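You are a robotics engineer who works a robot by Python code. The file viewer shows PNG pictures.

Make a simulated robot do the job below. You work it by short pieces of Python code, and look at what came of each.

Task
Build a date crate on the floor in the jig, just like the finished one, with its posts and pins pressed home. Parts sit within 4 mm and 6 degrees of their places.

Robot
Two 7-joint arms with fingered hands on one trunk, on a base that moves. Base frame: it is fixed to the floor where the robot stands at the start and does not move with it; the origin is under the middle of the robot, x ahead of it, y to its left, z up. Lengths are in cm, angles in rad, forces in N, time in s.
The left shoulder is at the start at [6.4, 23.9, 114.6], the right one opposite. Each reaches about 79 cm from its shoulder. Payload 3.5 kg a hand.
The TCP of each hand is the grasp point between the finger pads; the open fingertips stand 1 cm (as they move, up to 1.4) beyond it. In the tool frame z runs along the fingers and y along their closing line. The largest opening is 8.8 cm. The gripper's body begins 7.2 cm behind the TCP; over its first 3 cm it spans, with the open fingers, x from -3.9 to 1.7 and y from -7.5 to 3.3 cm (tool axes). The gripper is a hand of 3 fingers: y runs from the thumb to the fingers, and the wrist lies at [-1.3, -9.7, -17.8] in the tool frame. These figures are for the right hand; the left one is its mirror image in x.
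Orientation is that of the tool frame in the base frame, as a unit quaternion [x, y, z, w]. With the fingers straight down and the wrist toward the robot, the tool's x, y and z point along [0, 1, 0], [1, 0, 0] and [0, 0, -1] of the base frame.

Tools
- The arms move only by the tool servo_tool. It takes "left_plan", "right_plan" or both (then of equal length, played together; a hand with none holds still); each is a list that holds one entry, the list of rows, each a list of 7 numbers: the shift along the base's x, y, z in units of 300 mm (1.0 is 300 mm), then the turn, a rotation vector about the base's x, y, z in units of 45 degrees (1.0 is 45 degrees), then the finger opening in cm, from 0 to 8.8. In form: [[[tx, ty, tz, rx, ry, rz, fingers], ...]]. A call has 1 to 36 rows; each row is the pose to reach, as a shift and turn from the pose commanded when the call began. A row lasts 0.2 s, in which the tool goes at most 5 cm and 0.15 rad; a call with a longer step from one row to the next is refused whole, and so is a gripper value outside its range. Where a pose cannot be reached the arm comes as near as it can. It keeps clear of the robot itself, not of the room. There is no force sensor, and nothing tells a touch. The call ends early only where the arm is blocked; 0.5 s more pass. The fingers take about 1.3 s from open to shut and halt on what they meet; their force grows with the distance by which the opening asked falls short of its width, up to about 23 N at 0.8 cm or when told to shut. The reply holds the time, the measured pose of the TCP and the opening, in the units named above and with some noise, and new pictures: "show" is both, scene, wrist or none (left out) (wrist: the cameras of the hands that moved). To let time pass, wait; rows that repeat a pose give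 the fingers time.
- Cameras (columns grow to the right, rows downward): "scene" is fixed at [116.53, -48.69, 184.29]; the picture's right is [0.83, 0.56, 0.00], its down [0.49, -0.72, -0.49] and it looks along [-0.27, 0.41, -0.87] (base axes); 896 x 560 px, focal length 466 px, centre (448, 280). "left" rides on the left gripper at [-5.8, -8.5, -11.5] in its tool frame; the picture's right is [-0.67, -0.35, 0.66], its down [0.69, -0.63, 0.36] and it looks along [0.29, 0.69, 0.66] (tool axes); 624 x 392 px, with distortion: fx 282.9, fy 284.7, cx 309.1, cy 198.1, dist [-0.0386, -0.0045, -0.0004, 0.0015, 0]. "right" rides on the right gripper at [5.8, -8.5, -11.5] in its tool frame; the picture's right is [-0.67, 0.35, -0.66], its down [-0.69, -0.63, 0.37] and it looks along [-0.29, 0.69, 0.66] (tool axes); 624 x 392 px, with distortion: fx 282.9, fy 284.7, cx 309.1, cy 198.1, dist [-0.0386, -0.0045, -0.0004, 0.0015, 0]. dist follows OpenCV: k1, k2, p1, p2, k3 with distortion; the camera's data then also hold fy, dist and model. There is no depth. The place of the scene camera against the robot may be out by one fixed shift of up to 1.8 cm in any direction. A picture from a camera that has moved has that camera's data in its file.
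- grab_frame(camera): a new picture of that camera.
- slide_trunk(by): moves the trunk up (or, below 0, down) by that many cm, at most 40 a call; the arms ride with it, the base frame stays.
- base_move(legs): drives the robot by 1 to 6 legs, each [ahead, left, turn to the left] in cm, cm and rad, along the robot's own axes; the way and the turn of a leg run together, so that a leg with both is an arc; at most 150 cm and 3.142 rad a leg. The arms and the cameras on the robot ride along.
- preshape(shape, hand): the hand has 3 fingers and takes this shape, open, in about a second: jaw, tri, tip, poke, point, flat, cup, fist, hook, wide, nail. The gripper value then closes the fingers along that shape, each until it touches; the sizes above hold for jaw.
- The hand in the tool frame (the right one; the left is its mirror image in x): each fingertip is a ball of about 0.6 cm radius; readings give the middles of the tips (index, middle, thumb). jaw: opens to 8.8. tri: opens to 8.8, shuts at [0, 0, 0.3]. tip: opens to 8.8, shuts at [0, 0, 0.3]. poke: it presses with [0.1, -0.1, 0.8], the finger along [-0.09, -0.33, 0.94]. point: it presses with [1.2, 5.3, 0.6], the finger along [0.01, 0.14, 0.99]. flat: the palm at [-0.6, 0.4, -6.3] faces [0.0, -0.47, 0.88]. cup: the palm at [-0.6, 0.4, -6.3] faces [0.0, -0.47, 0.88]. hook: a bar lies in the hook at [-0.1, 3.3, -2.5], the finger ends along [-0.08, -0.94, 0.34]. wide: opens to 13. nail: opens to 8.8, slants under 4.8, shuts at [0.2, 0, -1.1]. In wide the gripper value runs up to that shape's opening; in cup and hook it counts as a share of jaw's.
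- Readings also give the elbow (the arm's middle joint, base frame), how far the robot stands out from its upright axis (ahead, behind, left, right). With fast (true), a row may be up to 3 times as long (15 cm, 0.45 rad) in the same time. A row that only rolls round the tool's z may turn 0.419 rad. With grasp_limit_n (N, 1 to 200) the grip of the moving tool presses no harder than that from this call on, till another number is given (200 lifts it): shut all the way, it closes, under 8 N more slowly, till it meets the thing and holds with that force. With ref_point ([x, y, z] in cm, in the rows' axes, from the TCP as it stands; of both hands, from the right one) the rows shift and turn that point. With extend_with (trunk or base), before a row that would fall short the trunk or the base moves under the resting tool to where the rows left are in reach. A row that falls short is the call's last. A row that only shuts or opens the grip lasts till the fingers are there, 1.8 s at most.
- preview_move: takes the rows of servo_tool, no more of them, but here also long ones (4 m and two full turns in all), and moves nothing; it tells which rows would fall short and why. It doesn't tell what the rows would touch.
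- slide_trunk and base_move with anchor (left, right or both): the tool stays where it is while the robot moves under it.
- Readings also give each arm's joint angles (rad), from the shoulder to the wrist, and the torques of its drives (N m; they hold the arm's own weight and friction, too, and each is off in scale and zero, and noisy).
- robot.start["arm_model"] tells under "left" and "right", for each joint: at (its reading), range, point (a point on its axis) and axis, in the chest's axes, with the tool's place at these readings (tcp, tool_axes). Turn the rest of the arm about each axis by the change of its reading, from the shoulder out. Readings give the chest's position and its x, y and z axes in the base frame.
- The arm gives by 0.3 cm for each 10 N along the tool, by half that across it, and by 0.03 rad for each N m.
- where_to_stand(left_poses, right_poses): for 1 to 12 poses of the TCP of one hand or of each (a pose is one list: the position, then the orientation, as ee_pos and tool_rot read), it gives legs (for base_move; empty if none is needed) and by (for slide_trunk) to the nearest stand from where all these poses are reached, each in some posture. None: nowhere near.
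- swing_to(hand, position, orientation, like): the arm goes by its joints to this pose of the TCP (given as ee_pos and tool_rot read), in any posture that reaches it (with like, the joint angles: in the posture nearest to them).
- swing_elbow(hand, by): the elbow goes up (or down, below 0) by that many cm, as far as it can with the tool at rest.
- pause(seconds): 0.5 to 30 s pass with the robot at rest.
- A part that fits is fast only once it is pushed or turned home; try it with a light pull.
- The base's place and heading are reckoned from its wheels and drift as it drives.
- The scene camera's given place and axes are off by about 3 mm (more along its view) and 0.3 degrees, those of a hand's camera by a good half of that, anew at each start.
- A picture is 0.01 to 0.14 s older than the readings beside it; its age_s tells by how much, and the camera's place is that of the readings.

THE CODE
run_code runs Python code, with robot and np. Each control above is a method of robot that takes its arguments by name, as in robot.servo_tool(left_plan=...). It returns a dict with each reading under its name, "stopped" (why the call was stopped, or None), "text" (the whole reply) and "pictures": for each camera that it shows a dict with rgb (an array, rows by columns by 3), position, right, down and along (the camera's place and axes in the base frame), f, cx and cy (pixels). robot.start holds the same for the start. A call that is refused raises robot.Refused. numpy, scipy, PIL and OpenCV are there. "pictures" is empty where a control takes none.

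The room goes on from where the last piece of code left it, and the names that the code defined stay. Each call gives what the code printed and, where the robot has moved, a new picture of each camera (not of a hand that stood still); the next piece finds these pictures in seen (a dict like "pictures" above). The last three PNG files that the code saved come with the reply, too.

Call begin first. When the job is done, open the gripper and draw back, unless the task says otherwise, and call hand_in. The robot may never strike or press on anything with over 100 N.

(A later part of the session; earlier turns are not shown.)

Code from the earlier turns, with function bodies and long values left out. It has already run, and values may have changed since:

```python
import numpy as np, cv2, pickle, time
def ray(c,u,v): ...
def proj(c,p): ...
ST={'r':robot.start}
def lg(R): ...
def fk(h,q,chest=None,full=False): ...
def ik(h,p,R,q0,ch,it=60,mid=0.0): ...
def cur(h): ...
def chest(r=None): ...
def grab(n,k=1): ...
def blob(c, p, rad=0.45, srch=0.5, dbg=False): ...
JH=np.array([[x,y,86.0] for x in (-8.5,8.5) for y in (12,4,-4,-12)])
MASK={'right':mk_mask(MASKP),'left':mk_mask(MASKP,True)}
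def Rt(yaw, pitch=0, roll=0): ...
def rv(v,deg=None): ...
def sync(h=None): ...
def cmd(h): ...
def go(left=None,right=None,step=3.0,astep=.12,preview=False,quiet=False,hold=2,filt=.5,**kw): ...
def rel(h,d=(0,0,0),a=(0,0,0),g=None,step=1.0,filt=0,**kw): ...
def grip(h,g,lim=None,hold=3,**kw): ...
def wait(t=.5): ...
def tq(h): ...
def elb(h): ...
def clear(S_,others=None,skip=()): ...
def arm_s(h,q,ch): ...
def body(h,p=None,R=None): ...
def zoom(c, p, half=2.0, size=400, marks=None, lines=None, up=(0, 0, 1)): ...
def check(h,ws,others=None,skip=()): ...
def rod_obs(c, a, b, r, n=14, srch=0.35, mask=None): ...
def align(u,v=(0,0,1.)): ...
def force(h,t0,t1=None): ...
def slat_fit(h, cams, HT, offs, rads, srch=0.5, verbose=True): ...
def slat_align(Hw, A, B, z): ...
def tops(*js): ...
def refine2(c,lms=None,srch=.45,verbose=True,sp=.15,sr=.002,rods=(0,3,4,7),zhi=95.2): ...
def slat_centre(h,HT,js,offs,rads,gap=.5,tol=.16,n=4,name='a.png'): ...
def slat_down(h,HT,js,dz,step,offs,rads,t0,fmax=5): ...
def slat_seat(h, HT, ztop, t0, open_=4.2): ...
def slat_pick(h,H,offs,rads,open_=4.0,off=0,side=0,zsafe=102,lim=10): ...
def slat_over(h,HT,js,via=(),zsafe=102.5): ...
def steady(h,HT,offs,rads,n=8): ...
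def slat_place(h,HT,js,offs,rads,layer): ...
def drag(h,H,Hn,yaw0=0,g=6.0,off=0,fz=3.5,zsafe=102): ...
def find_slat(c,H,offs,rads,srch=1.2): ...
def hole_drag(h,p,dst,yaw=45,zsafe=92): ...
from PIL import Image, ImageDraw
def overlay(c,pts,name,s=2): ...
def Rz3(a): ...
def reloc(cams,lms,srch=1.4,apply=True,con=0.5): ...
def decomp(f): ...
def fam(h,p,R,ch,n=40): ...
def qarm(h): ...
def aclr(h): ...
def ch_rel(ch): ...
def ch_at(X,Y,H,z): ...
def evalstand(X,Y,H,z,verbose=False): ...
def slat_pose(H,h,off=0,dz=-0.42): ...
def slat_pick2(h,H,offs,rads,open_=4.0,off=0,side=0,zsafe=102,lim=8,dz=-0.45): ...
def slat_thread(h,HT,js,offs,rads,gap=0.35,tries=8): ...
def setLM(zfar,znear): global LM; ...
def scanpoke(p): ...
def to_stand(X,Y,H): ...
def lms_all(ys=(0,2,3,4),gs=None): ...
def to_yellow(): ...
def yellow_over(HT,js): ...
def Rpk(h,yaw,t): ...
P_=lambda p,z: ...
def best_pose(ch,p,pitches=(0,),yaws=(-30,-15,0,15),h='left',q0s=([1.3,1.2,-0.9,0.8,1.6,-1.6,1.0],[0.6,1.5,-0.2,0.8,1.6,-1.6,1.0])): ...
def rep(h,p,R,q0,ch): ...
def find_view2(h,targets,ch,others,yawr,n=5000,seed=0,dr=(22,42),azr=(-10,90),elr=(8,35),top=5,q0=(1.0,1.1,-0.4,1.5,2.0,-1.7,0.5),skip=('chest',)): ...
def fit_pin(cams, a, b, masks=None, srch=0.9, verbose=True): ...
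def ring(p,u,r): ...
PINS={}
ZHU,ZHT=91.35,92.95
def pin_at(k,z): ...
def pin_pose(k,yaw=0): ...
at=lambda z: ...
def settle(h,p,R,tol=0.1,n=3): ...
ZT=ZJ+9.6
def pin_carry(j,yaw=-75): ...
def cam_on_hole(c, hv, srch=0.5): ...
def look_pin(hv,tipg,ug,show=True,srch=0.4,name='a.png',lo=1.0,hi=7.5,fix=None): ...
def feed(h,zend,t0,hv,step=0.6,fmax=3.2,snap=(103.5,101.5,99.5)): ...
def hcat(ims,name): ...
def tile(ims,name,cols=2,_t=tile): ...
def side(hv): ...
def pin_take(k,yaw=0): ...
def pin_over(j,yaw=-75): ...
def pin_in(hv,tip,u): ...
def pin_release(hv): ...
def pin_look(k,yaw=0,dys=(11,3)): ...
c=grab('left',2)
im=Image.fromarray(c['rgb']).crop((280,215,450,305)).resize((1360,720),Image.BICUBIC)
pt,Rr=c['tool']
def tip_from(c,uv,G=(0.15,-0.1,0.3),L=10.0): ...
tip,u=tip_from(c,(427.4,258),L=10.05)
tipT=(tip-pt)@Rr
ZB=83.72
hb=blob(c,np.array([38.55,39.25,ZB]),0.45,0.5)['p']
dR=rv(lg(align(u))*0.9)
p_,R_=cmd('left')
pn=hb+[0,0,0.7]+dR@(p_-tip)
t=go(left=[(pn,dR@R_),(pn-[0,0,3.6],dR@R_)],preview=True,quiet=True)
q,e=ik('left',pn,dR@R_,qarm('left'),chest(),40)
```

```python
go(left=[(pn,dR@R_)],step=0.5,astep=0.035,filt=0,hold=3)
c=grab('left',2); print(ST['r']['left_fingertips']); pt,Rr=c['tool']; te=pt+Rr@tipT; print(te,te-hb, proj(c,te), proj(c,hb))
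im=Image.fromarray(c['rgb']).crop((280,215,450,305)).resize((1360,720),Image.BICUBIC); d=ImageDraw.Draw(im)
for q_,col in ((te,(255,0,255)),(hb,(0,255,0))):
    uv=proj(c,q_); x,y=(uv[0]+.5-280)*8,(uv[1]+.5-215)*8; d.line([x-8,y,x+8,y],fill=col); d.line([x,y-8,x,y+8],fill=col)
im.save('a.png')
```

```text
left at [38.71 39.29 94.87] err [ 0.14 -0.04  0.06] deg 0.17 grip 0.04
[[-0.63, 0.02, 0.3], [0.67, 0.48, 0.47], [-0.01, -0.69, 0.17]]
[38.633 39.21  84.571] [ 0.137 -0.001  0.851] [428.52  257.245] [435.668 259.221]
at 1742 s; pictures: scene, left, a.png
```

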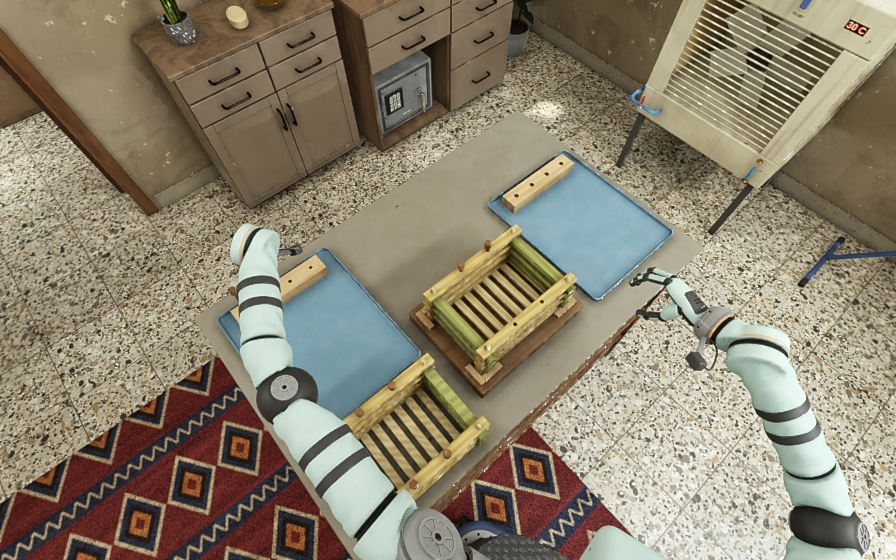

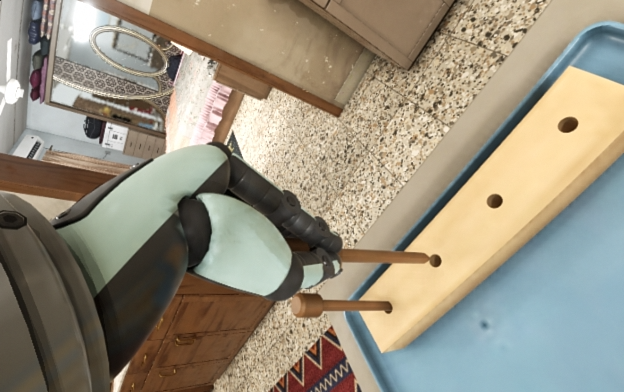

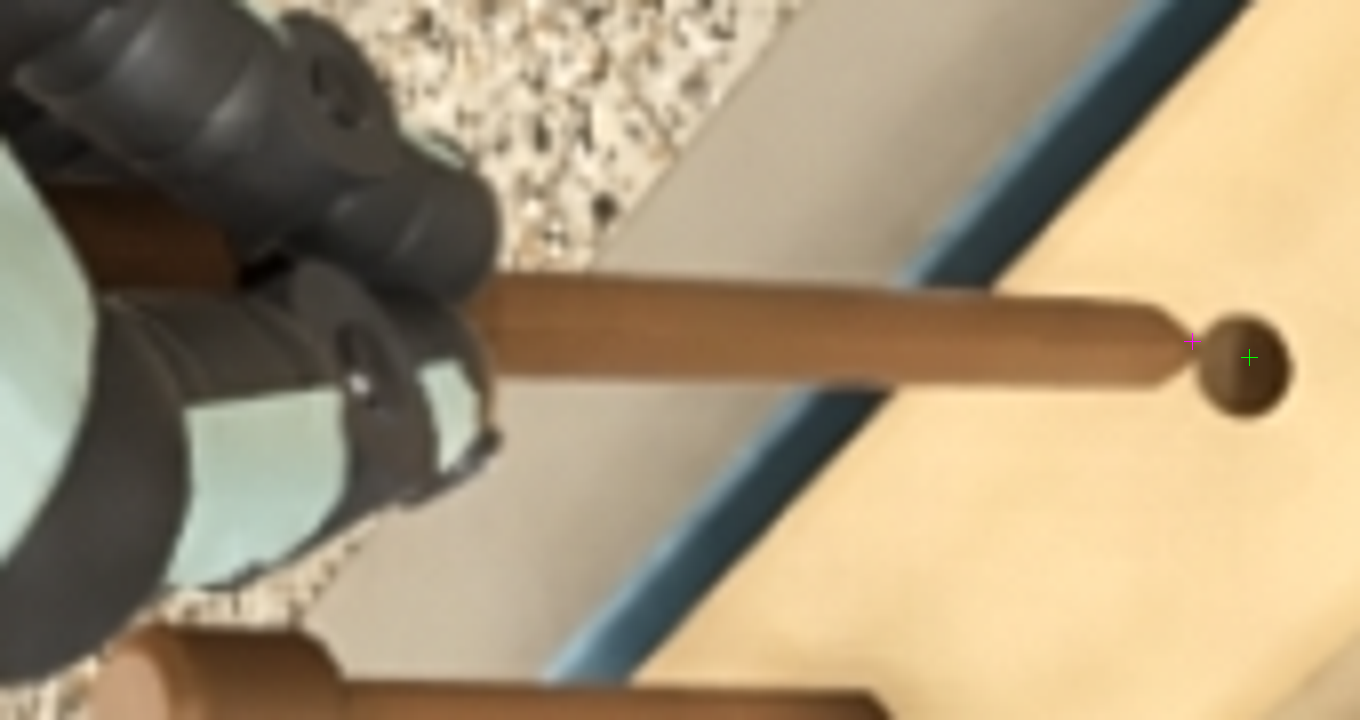

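```python
t0=tq('left')
rel('left',(-0.15,0.06,-0.4),step=0.3,quiet=True)
ims=[]
for dz in (0.7,0.7,1.0,0.8):
    rel('left',(0,0,-dz),step=0.3,quiet=True); F=force('left',t0); c=grab('left'); print(cur('left')[0],F,ST['r']['left_fingertips'])
    ims.append(Image.fromarray(c['rgb']).crop((280,205,460,305)).resize((720,400),Image.BICUBIC))
    if F[2]<-2.5: break
tile(ims,'a.png',2)
```

```text
[38.408 39.362 93.96 ] [-0.1 -0.1  0.3] [[-0.63, 0.02, 0.3], [0.67, 0.48, 0.47], [-0.07, -0.82, 0.14]]
[38.324 39.324 93.28 ] [-0.4 -0.   0.9] [[-0.63, 0.02, 0.3], [0.67, 0.48, 0.47], [-0.07, -0.82, 0.14]]
[38.455 39.382 92.28 ] [0.  0.2 1. ] [[-0.63, 0.02, 0.3], [0.67, 0.48, 0.47], [-0.06, -0.66, 0.21]]
[38.413 39.537 91.47 ] [0.3 0.6 0.8] [[-0.73, 0.1, 0.38], [0.67, 0.48, 0.47], [-0.06, -0.66, 0.21]]
at 1747 s; pictures: scene, left, a.png
```

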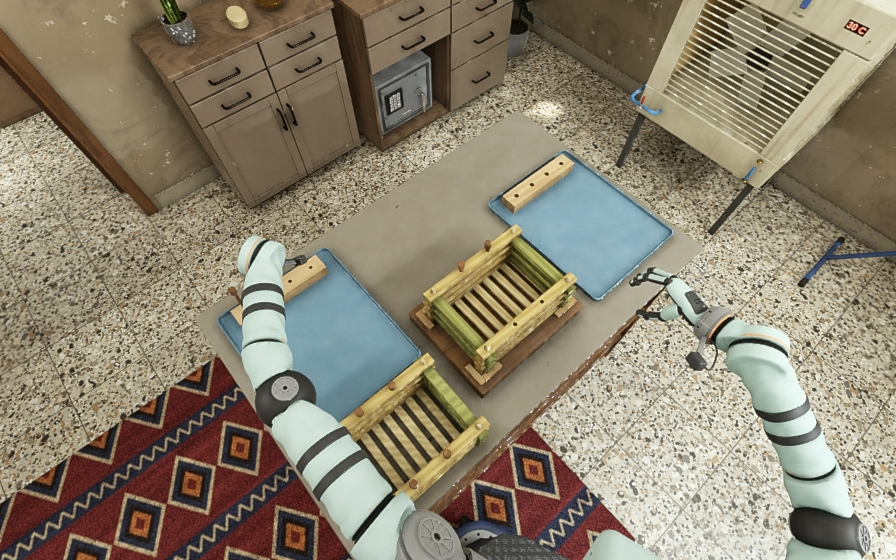

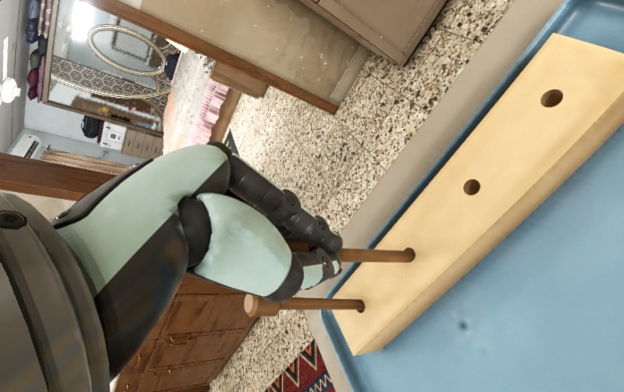

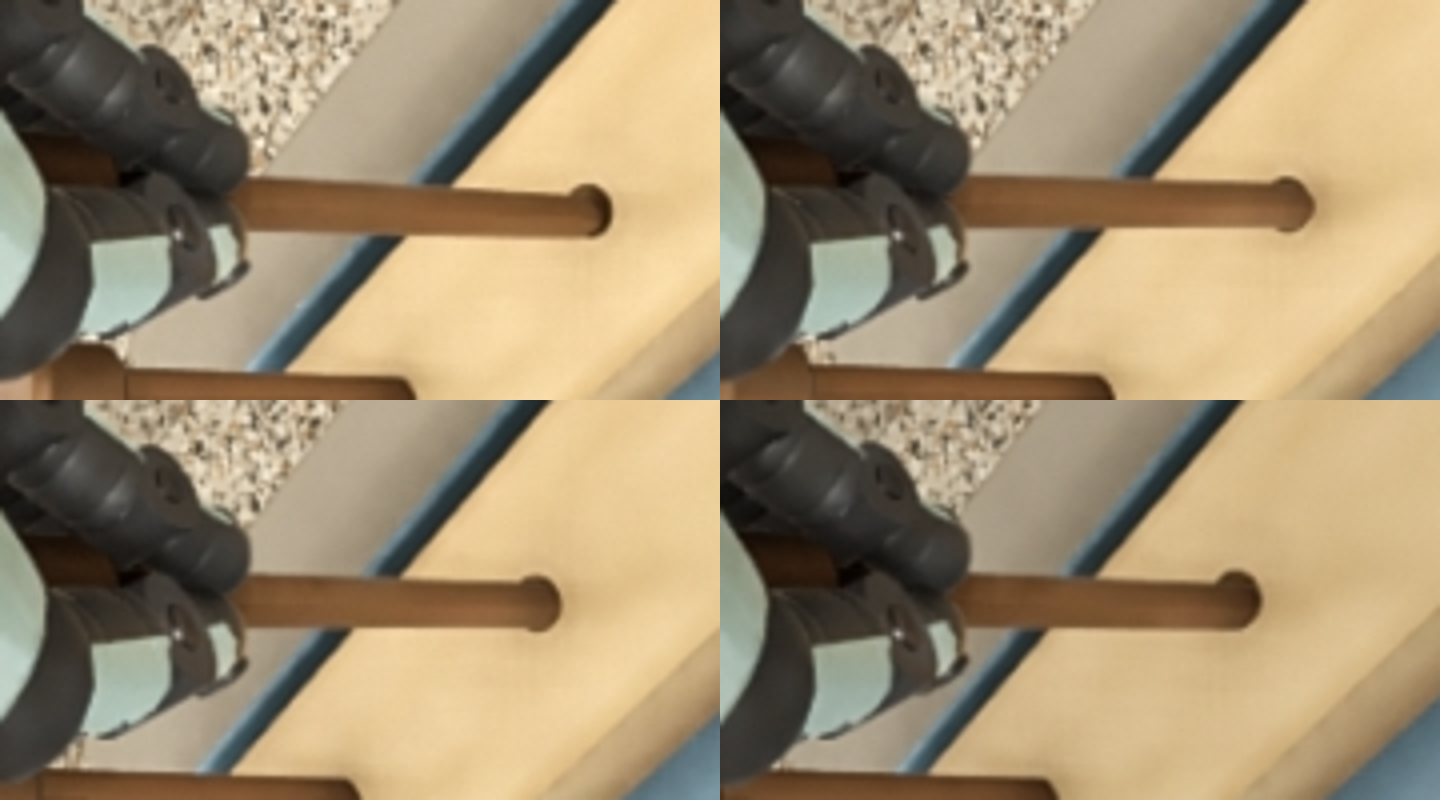

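```python
rel('left',(0,-0.1,-0.3),step=0.3,quiet=True)
grip('left',3.2,hold=3); sync('left')
rel('left',(0,0,6),step=1,filt=0.5,quiet=True)
pc,Rc=cmd('left'); go(left=[(pc+[-3,2,3],Rt(0))],step=1.5,quiet=True)
PINS[2]=(np.array([38.55,39.25,84.6]),np.array([38.55,39.3,90.6]))
pin_look(2)
```

```text
left grip 3.03 [[-0.71, 2.2, 0.38], [0.71, 2.22, 0.38], [0.01, -2.3, 0.18]]
[ 0.794  2.21  -1.332  1.187  2.318 -0.805  0.667]
[ 0.681  2.107 -1.012  1.203  2.07  -0.953  0.979]
[16, 16] res 0.00 [38.35 39.36 84.6 ] [38.23 39.81 90.6 ] w 0.76 1.54
left at [38.36 39.78 95.75] err [ 0.21 -0.    0.13] deg 0.16 grip 3.03
[ 0.803  1.731 -0.822  0.74   1.871 -1.122  0.846]
[16, 16, 16] res 0.02 [38.43 39.35 84.6 ] [38.3 39.8 90.6] w 0.76 1.56
at 1761 s; pictures: scene, left, a.png
```

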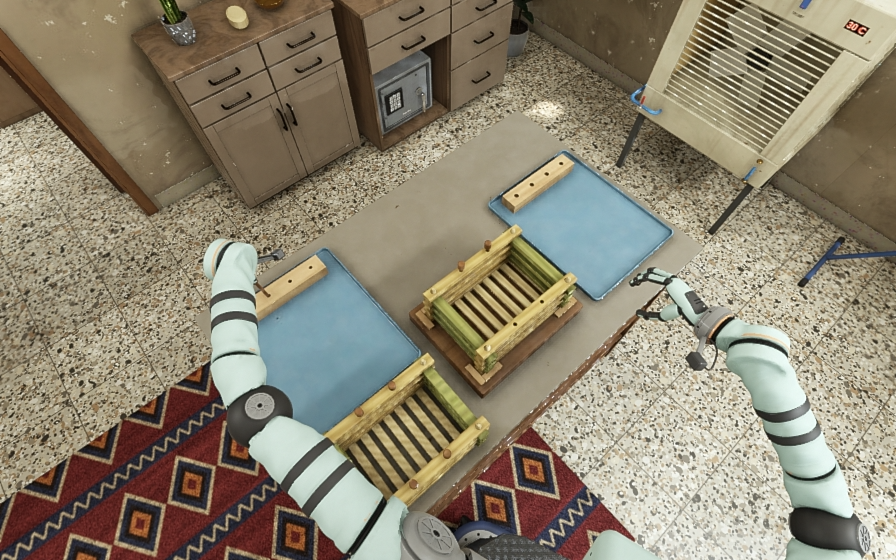

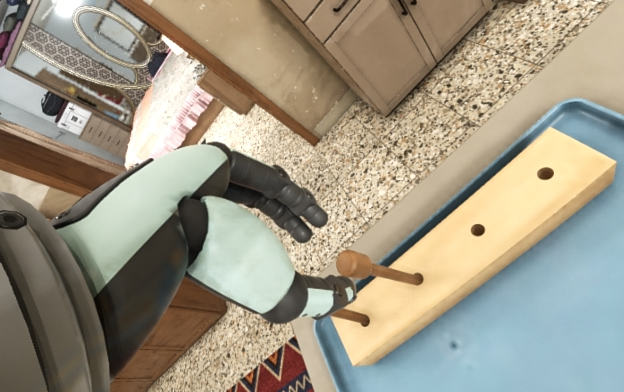

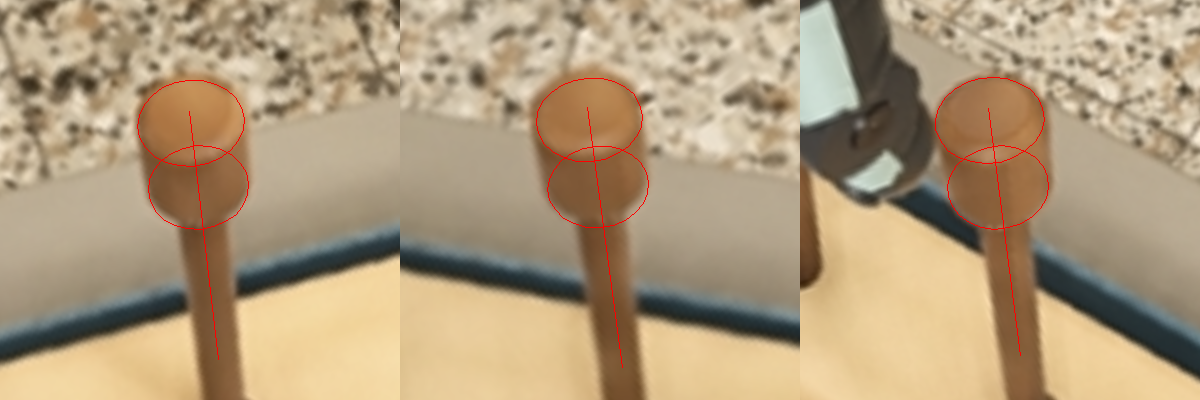

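```python
def pin_pose(k,yaw=0,depth=1.35):
    a,b=PINS[k]; u=(b-a)/np.linalg.norm(b-a)
    R=align(u).T@Rt(yaw); return pin_at(k,ZHU-depth)-R@np.array([0,0.08,0.32]),R
def pin_take(k,yaw=0):
    h='left'; p,R=pin_pose(k,yaw); a,b=PINS[k]; u=(b-a)/np.linalg.norm(b-a)
    ws=[(p+u*4.8,R),(p,R)]
    t=go(left=ws+[(p+u*7,R)],preview=True,quiet=True); assert 'every row' in t,t
    go(left=ws,step=0.8,astep=0.04,filt=0); settle(h,p,R)
    c0=grab(h,2); t0=tq(h)
    grip(h,1.5,hold=2); grip(h,0,lim=5,hold=8); c2=grab(h,2); print(force(h,t0))
    ims=[zoom(c,pin_at(k,90.5),3.5,450,lines=[[pin_at(k,86),pin_at(k,93.2)]])[0] for c in (c0,c2)]
    ft=np.array(ST['r']['left_fingertips']); w=ft[:2,1].mean()-ft[2,1]; print('w %.2f'%w)
    if 0.95<w<1.36:
        for dz in (1.2,1.5,1.8):
            rel(h,u*dz,step=0.4,quiet=True); F=force(h,t0); c=grab(h,2); print(cur(h)[0],F,ST['r']['left_fingertips'])
            ims.append(zoom(c,pin_at(k,88.5)+[0,0,2],(3,7),450)[0])
            if abs(F[2])>4: break
    hcat(ims,'a.png')
pin_take(2)
```

```text
left at [38.37 39.94 90.26] err [ 0.14  0.16 -0.06] deg 0.30 grip 3.03
  settled [ 0.08 -0.06 -0.11]
left grip 1.71 [[-0.74, 1.28, 0.24], [0.78, 1.36, 0.26], [0.02, -1.42, 0.23]]
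left grip 0.08 [[-0.69, 0.49, 0.32], [0.85, 0.3, 0.27], [-0.03, -0.77, 0.24]]
[-0.2 -0.4 -0.4]
w 1.17
[38.205 39.902 91.35 ] [-0.4 -0.2  0.2] [[-0.69, 0.49, 0.32], [0.85, 0.3, 0.27], [-0.03, -0.77, 0.24]]
[38.091 39.858 92.76 ] [-0.  -0.5 -0.3] [[-0.71, 0.45, 0.31], [0.79, 0.41, 0.17], [-0.03, -0.77, 0.24]]
[38.086 40.133 94.63 ] [ 0.6 -0.4 -1.2] [[-0.8, 0.64, 0.31], [0.79, 0.41, 0.17], [0.02, -0.64, 0.18]]
at 1774 s; pictures: scene, left, a.png
```

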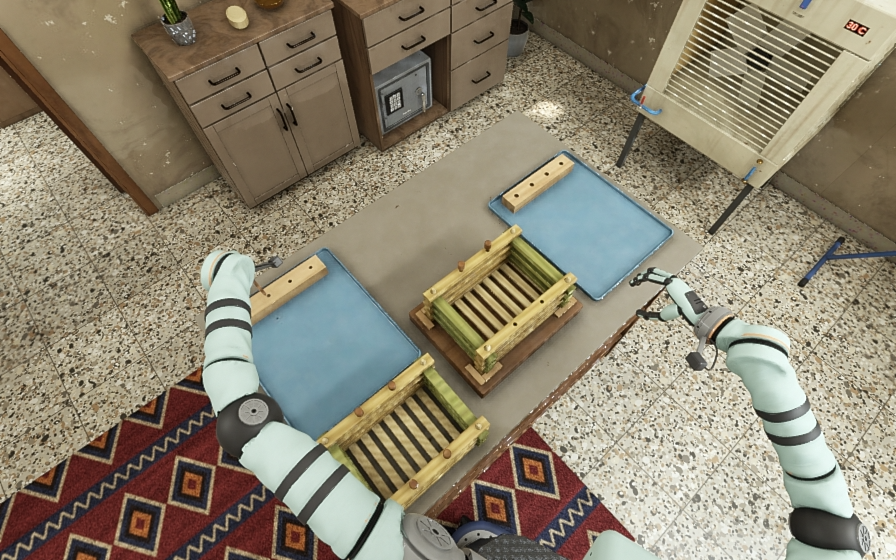

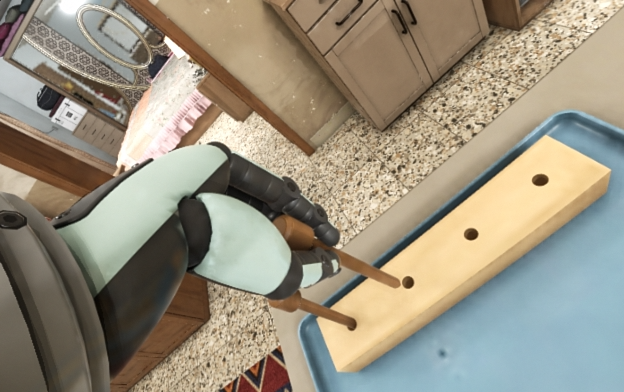

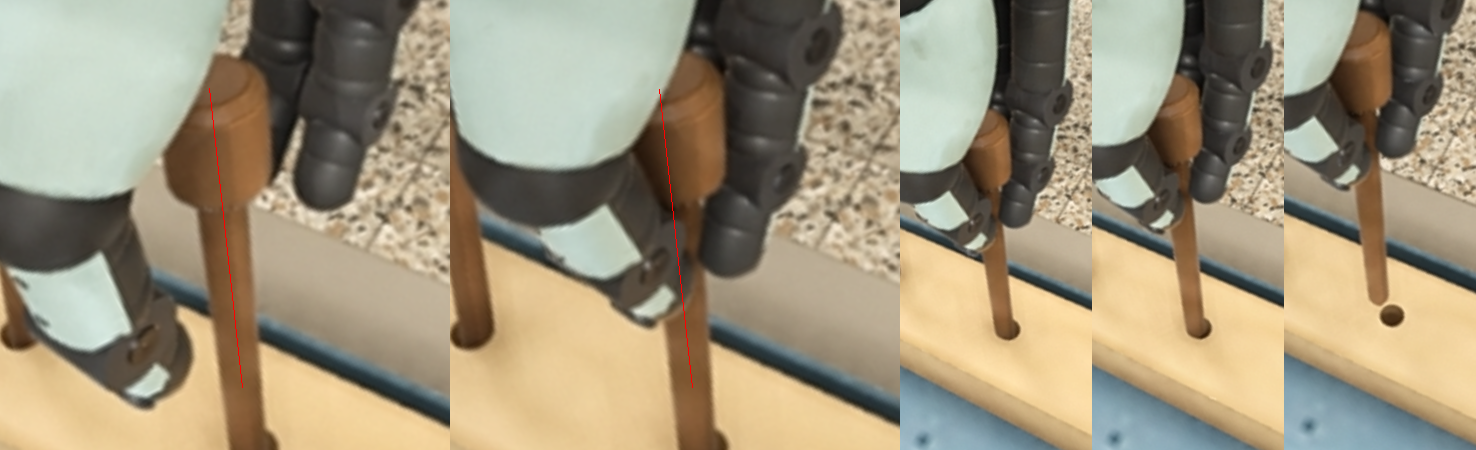

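```python
def pin_carry(j,yaw=-75):
    pc,Rc=cmd('left')
    ws=[(pc+[0,0,2.5],Rc),([32,min(pc[1],40),103],Rt(0)),([22,22,111],Rt(-25)),(np.r_[JH[j][:2],111],Rt(yaw)),(np.r_[JH[j][:2],107.0],Rt(yaw))]
    r=check('left',ws,body('right'),('chest','pins')); print(r); assert min(r[:2])>2
    t=go(left=ws,preview=True,quiet=True); assert 'every row' in t,t
    go(left=ws,step=1.5,astep=0.06); wait(); print(qarm('left'),elb('left'),ST['r']['left_fingertips'])
hv,tip,u=pin_over(2)
```

```text
(np.float64(6.700000000000003), np.float64(9.609532358568316), np.float64(0.39335216154322294), np.float64(0.02635638942226718))
left at [ -8.62  -3.92 106.77] err [-0.11  0.04 -0.23] deg 0.26 grip 0.06
[ 1.442  0.998 -0.557  1.599  1.752 -1.962  1.227] [ -1.1  28.9 109. ] [[-0.8, 0.64, 0.31], [0.82, 0.2, 0.33], [0.02, -0.64, 0.18]]
   [14, 11] res 0.01 off [ 0.12 -0.15  1.8 ] tilt [-0.8 -1.5] cam [[0.03, -0.16, 0.04], [-0.01, -0.25, 0.07]]
   [14, 11] res 0.00 off [ 0.1  -0.15  1.8 ] tilt [-0.6 -1.5] cam [[0.03, -0.16, 0.04], [-0.01, -0.25, 0.07]]
at 1786 s; pictures: scene, left, a.png
```

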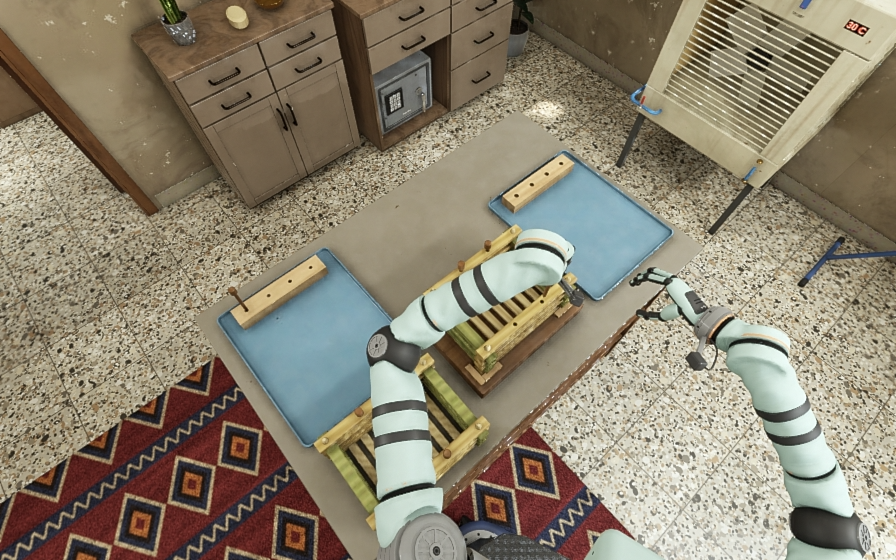

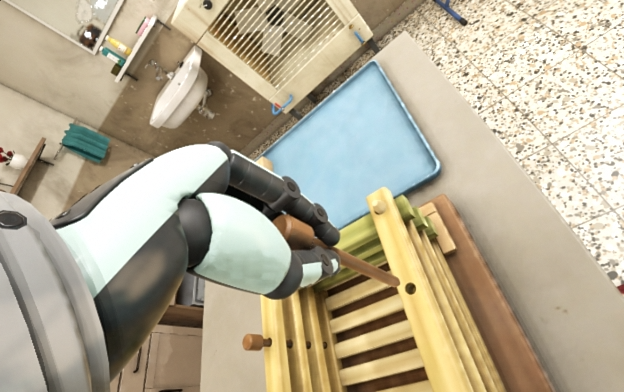

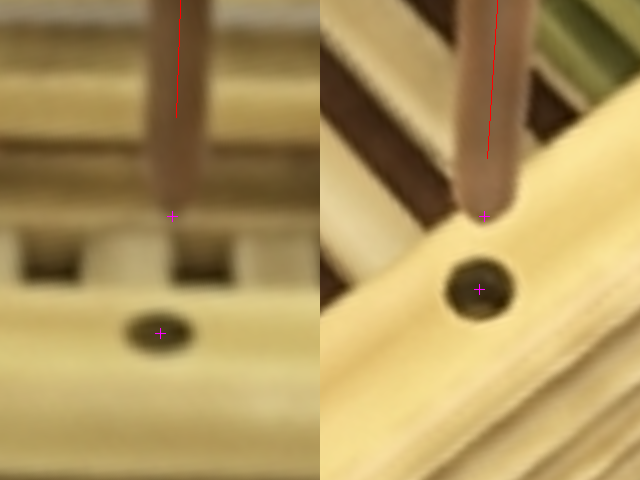

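```python
ok=pin_in(hv,tip,u); print(ok, elb('left'), aclr('left'))
```

```text
[14, 11] res 0.01 off [-0.02  0.06  0.9 ] tilt [-0.4 -0.1] cam [[0.04, -0.17, 0.04], [-0.22, -0.16, -0.02]]
   [14, 11] res 0.01 off [-0.03  0.07  0.55] tilt [ 0.4 -0. ] cam [[0.03, -0.17, 0.04], [-0.21, -0.1, -0.04]]
[ -8.572  -3.307 105.78 ]
  105.2 [0.3 0.5 0.4]  104.4 [ 0.2 -0.9  0.4]  103.9 [0.2 0.9 0.2]  103.4 [ 0.4 -0.3 -0.5]  102.7 [0.2 0.8 0.2]  102.1 [0.1 1.  0.5]  101.6 [0.3 0.7 0.2]  100.8 [ 0.2 -0.1  0.3]  100.2 [-0.2  1.1  0.6]  99.7 [0.1 1.8 0.7]  99.1 [0.1 0.5 0.8]  98.4 [-0.2  1.5  1. ]  97.8 [0.1 1.8 1.1]  97.2 [ 0.   0.6 -0.8]  97.3 [0.5 1.2 0.3]
True [ -0.5  31.6 102.3] 4.264313120329518
at 1800 s; pictures: scene, left, b.png, a.png
```

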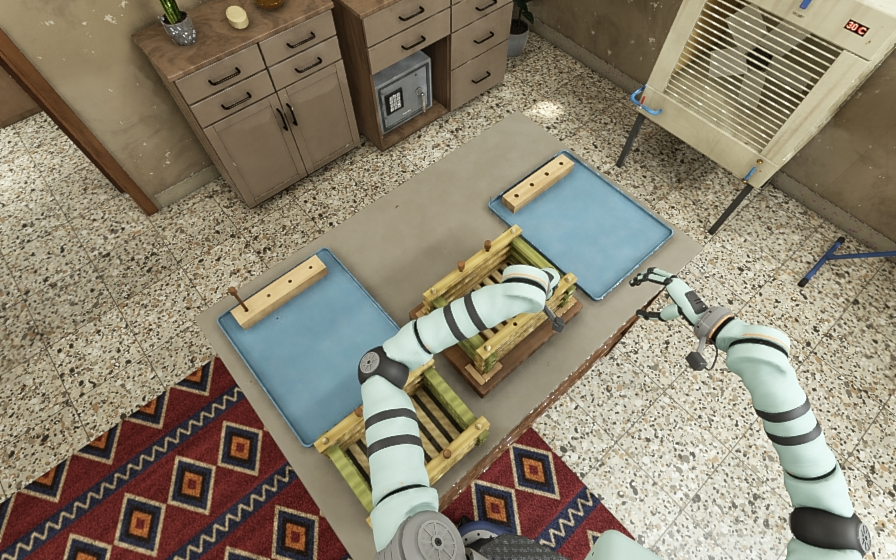

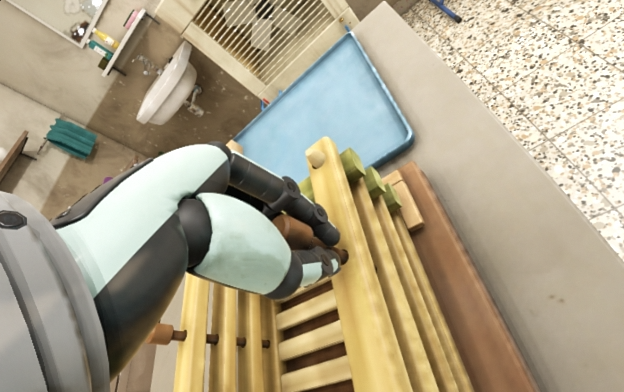

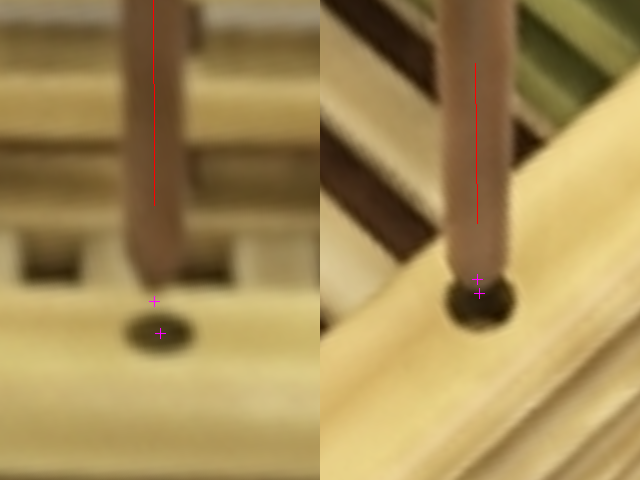

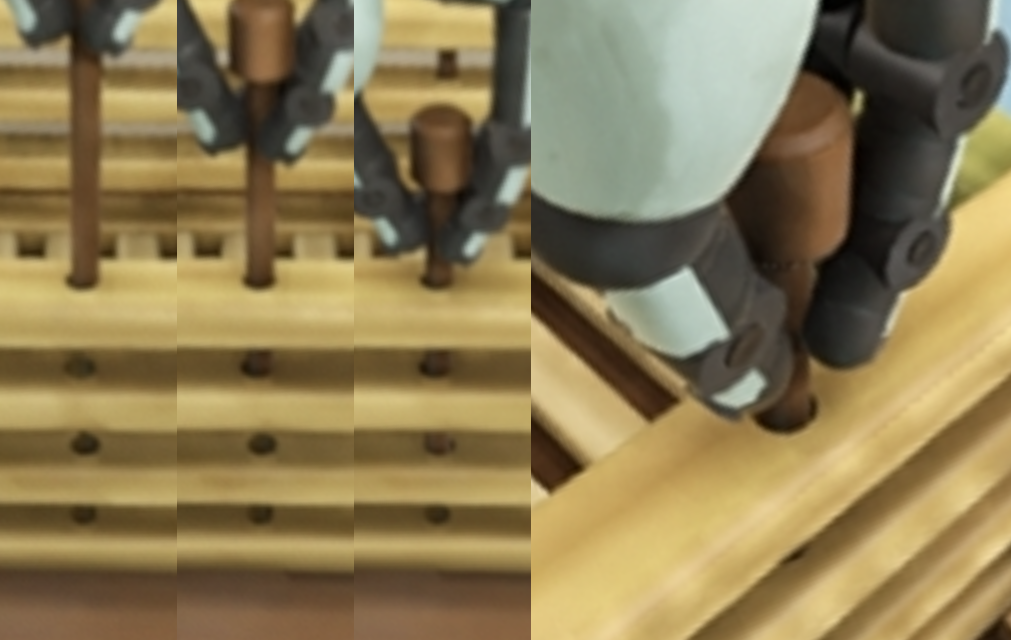

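```python
pin_release(hv)
Image.open('a.png').save('b.png')
LM=[(np.r_[JH[j][:2],ZT],0.42) for j in (1,)]
PINS[3]=(np.array([38.5,45.1,84.6]),np.array([38.8,44.95,90.6]))
pin_look(3,yaw=5,dys=(9,2))
```

```text
left grip 2.83 [[-0.7, 2.16, 0.38], [0.77, 2.11, 0.32], [0.03, -2.27, 0.29]]
[-0.267  1.372  1.091  1.115  1.389 -1.751  0.96 ]
[-0.192  1.445  0.883  1.185  1.436 -1.754  1.157]
[16, 16] res 0.00 [38.24 45.1  84.61] [38.46 44.87 90.62] w 0.74 1.52
left at [38.32 44.81 95.25] err [-0.05 -0.07 -0.07] deg 0.48 grip 2.83
[ 0.433  1.529  0.175  0.679  1.367 -1.454  0.873]
[16, 16, 16] res 0.02 [38.3  45.09 84.61] [38.5  44.87 90.61] w 0.74 1.52
at 1818 s; pictures: scene, left, b.png, a.png
```

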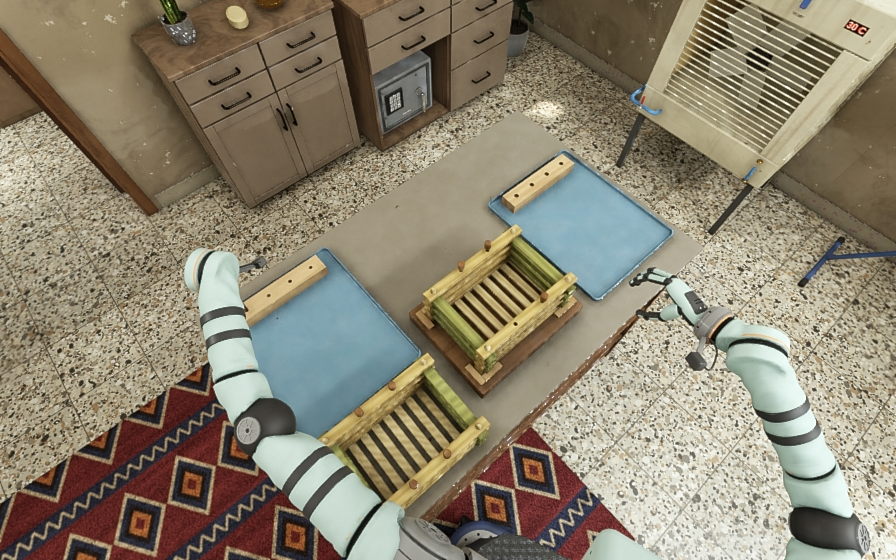

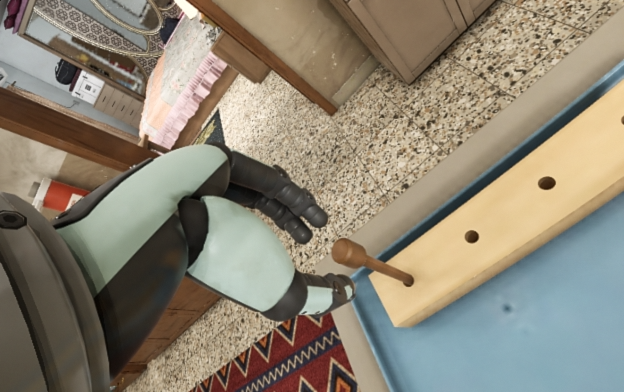

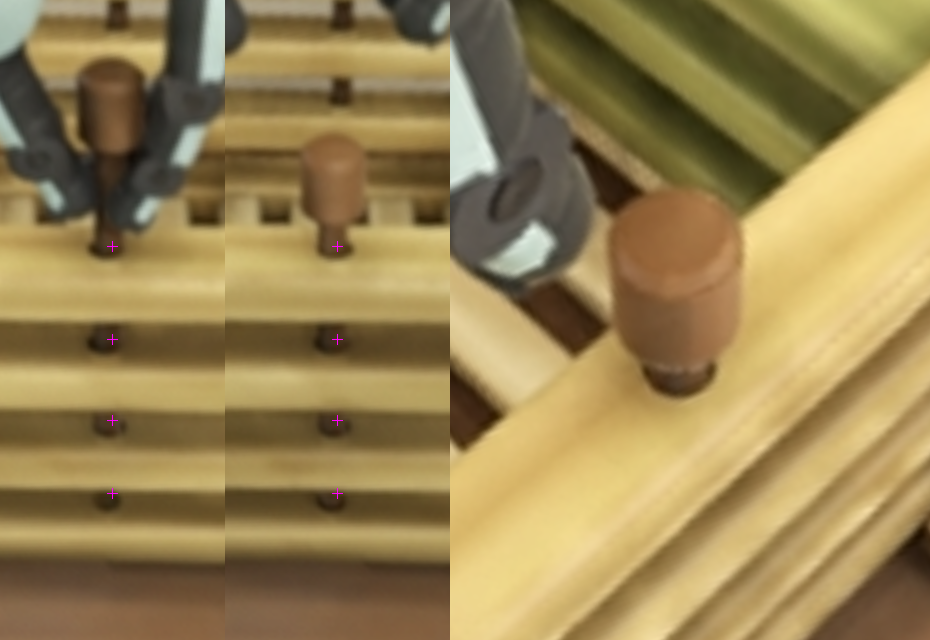

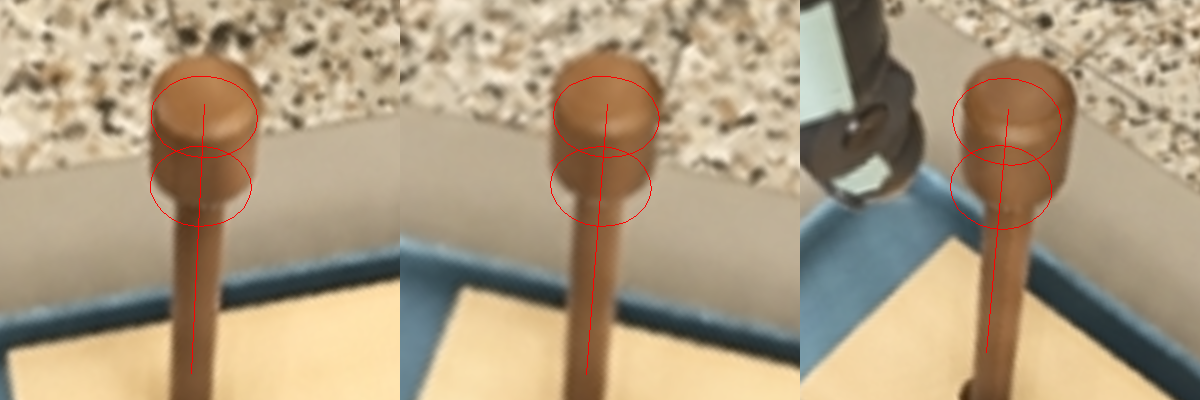

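```python
a,b=PINS[3]; PINS[3]=(a+[0.35,0.05,0],b+[0.35,0.05,0])
p,R=pin_pose(3,5); a,b=PINS[3]; u=(b-a)/np.linalg.norm(b-a)
print(go(left=[(p+u*5,R),(p,R),(p+u*7,R)],preview=True,quiet=True)); rep('left',p,R,qarm('left'),chest())
go(left=[(p+u*5,R)],step=0.8,astep=0.04); wait(); c=grab('left',3); print(qarm('left'),elb('left'))
at=lambda z:pin_at(3,z)
zoom(c,at(91.0),3,700,lines=[ring(at(ZHU+0.05),u,0.76),ring(at(ZHT+0.05),u,0.76),[at(86),at(93.2)]])[0].save('a.png')
ob=rod_obs(c,a,b,0.37,n=8,srch=0.4,mask=MASK['left']); print([(np.round(o[1]-proj(c,o[2]),1).tolist(),round(o[3],2)) for o in ob])
print(blob(c,np.array([38.5,39.25,ZB]),0.45,0.6)['p'],blob(c,np.array([38.5,33.25,ZB]),0.45,0.6)['p'])
```

```text
every row is in reach
left fingertips at the last pose, as now bent (base frame): [[50.2, -40.4, 96.9], [50.0, -41.8, 97.0], [54.4, -41.6, 97.1]]
left [38.8 44.9 90.3] e 0.00 m 0.56 [ 0.42  1.46  0.18  0.59  1.32 -1.32  0.77] elb [  1.  50. 106.] clr 7.7
left at [38.94 44.75 95.5 ] err [0.01 0.02 0.18] deg 0.38 grip 2.83
[ 0.543  1.518  0.122  0.6    1.328 -1.438  0.819] [  2.9  50.4 107.8]
[([-0.1, 0.4], np.float64(0.76)), ([-0.1, 0.2], np.float64(0.78)), ([-0.0, 0.1], np.float64(0.76)), ([-0.1, 0.4], np.float64(0.76)), ([0.0, 0.0], np.float64(0.82)), ([-0.0, 0.1], np.float64(0.8)), ([-0.2, 0.4], np.float64(0.76)), ([-0.2, 0.4], np.float64(0.88))]
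[38.491 39.269 83.72 ] [38.53  33.278 83.72 ]
at 1820 s; pictures: scene, left, a.png
```

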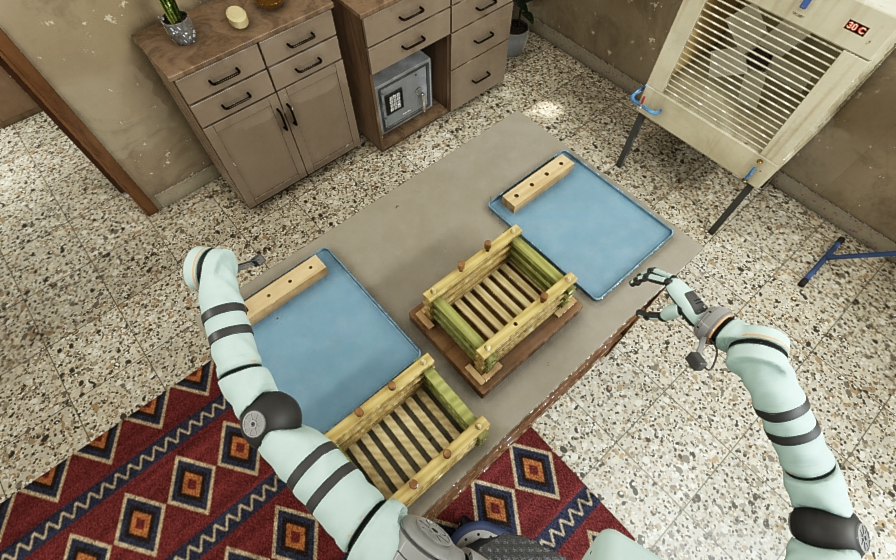

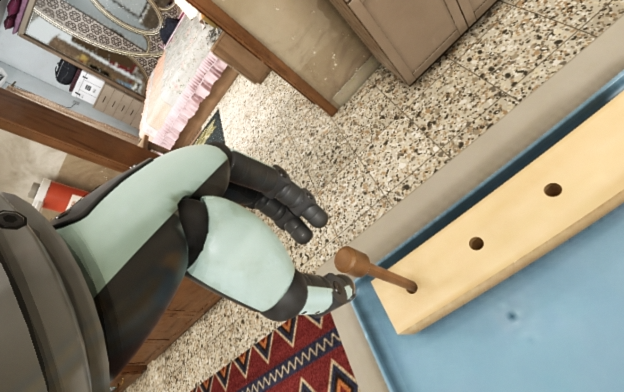

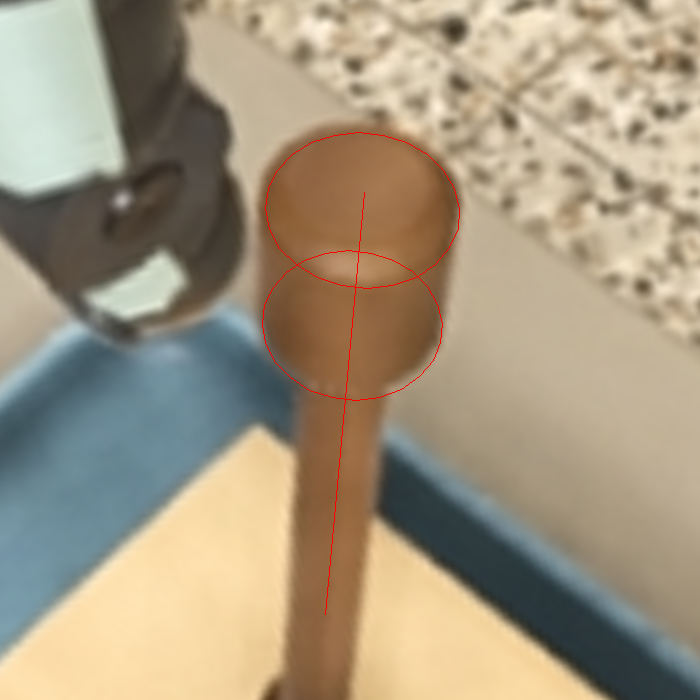

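```python
pin_take(3,5); print(elb('left'))
```

```text
left at [38.96 44.83 90.25] err [ 0.19 -0.09 -0.07] deg 0.16 grip 2.83
  settled [-0.    0.06  0.02]
left grip 1.59 [[-0.78, 1.36, 0.2], [0.67, 1.33, 0.32], [0.03, -1.39, 0.15]]
left grip 0.0 [[-0.65, 0.55, 0.4], [0.74, 0.47, 0.32], [-0.05, -0.84, 0.14]]
[-0.1 -0.4  0. ]
w 1.35
[38.78  44.932 91.45 ] [ 0.1 -0.2  0.1] [[-0.65, 0.55, 0.4], [0.74, 0.47, 0.32], [-0.05, -0.84, 0.14]]
[38.783 44.871 92.96 ] [0.  0.1 0.1] [[-0.65, 0.55, 0.4], [0.74, 0.47, 0.32], [-0.05, -0.84, 0.14]]
[38.964 44.786 94.84 ] [-0.4 -0.4 -0.1] [[-0.81, 0.46, 0.39], [0.75, 0.41, 0.28], [0.01, -0.81, 0.22]]
[  2.5  50.1 107.8]
at 1832 s; pictures: scene, left, a.png
```

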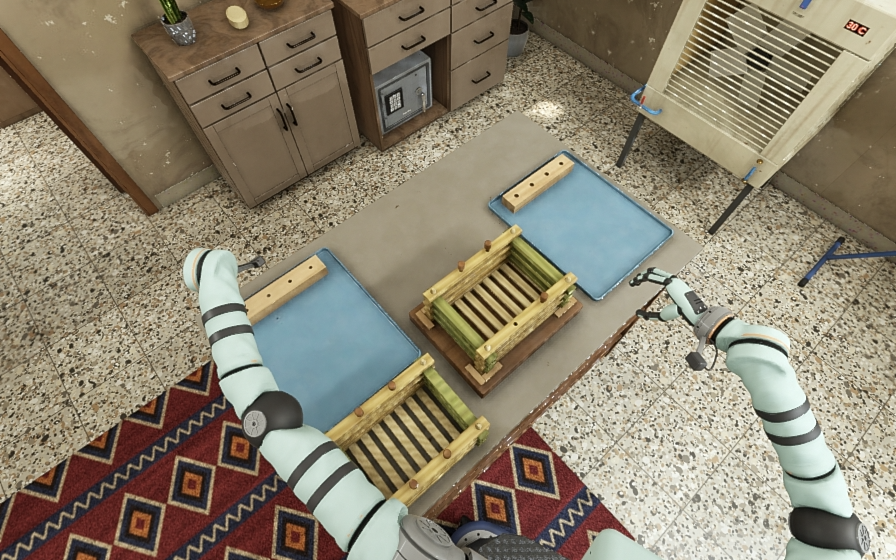

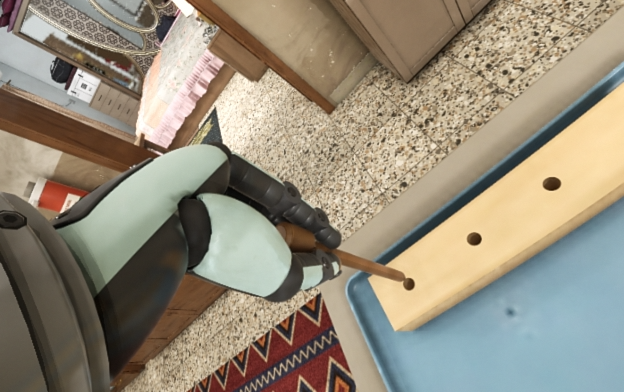

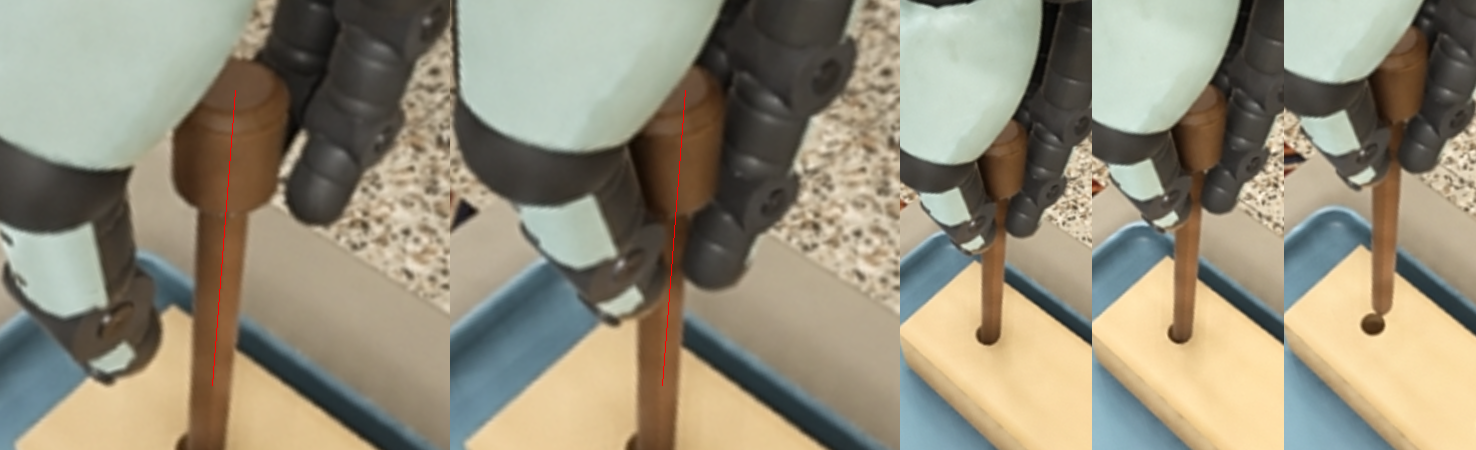

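```python
hv,tip,u=pin_over(1)
pc,Rc=cmd('left'); print(check('left',[(pc-[0,0,10],Rc)],None,('chest','crate','p1','p2','p3','p4')))
q,e=ik('left',pc-[0,0,10],Rc,qarm('left'),chest(),40); print(fk('left',q,chest(),True)[2][3],clear(arm_s('left',q,chest()),None,('chest',)))
```

```text
(np.float64(6.700000000000003), np.float64(11.305488299169152), np.float64(0.1338841601408287), np.float64(0.02581572835342974))
left at [ -8.48   4.08 106.85] err [-0.01  0.04 -0.15] deg 0.47 grip 0.1
[-0.471  2.443  0.829  1.756  2.147 -0.962  0.888] [ -5.3  41.7 127.6] [[-0.84, 0.23, 0.31], [0.75, 0.41, 0.28], [-0.04, -0.66, 0.12]]
   [14, 12] res 0.01 off [-0.29 -0.65  1.8 ] tilt [2.6 2.5] cam [[0.04, -0.09, 0.01], [-0.0, -0.09, 0.03]]
   [14, 12] res 0.01 off [-0.32 -0.64  1.8 ] tilt [3.  2.5] cam [[0.04, -0.09, 0.01], [-0.0, -0.09, 0.03]]
(np.float64(8.924999999999983), np.float64(19.103344557512216), np.float64(0.12873269358208006), np.float64(0.0022980797921307475))
[ -5.437  39.429 126.722] 14.496511986404126
at 1845 s; pictures: scene, left, a.png
```

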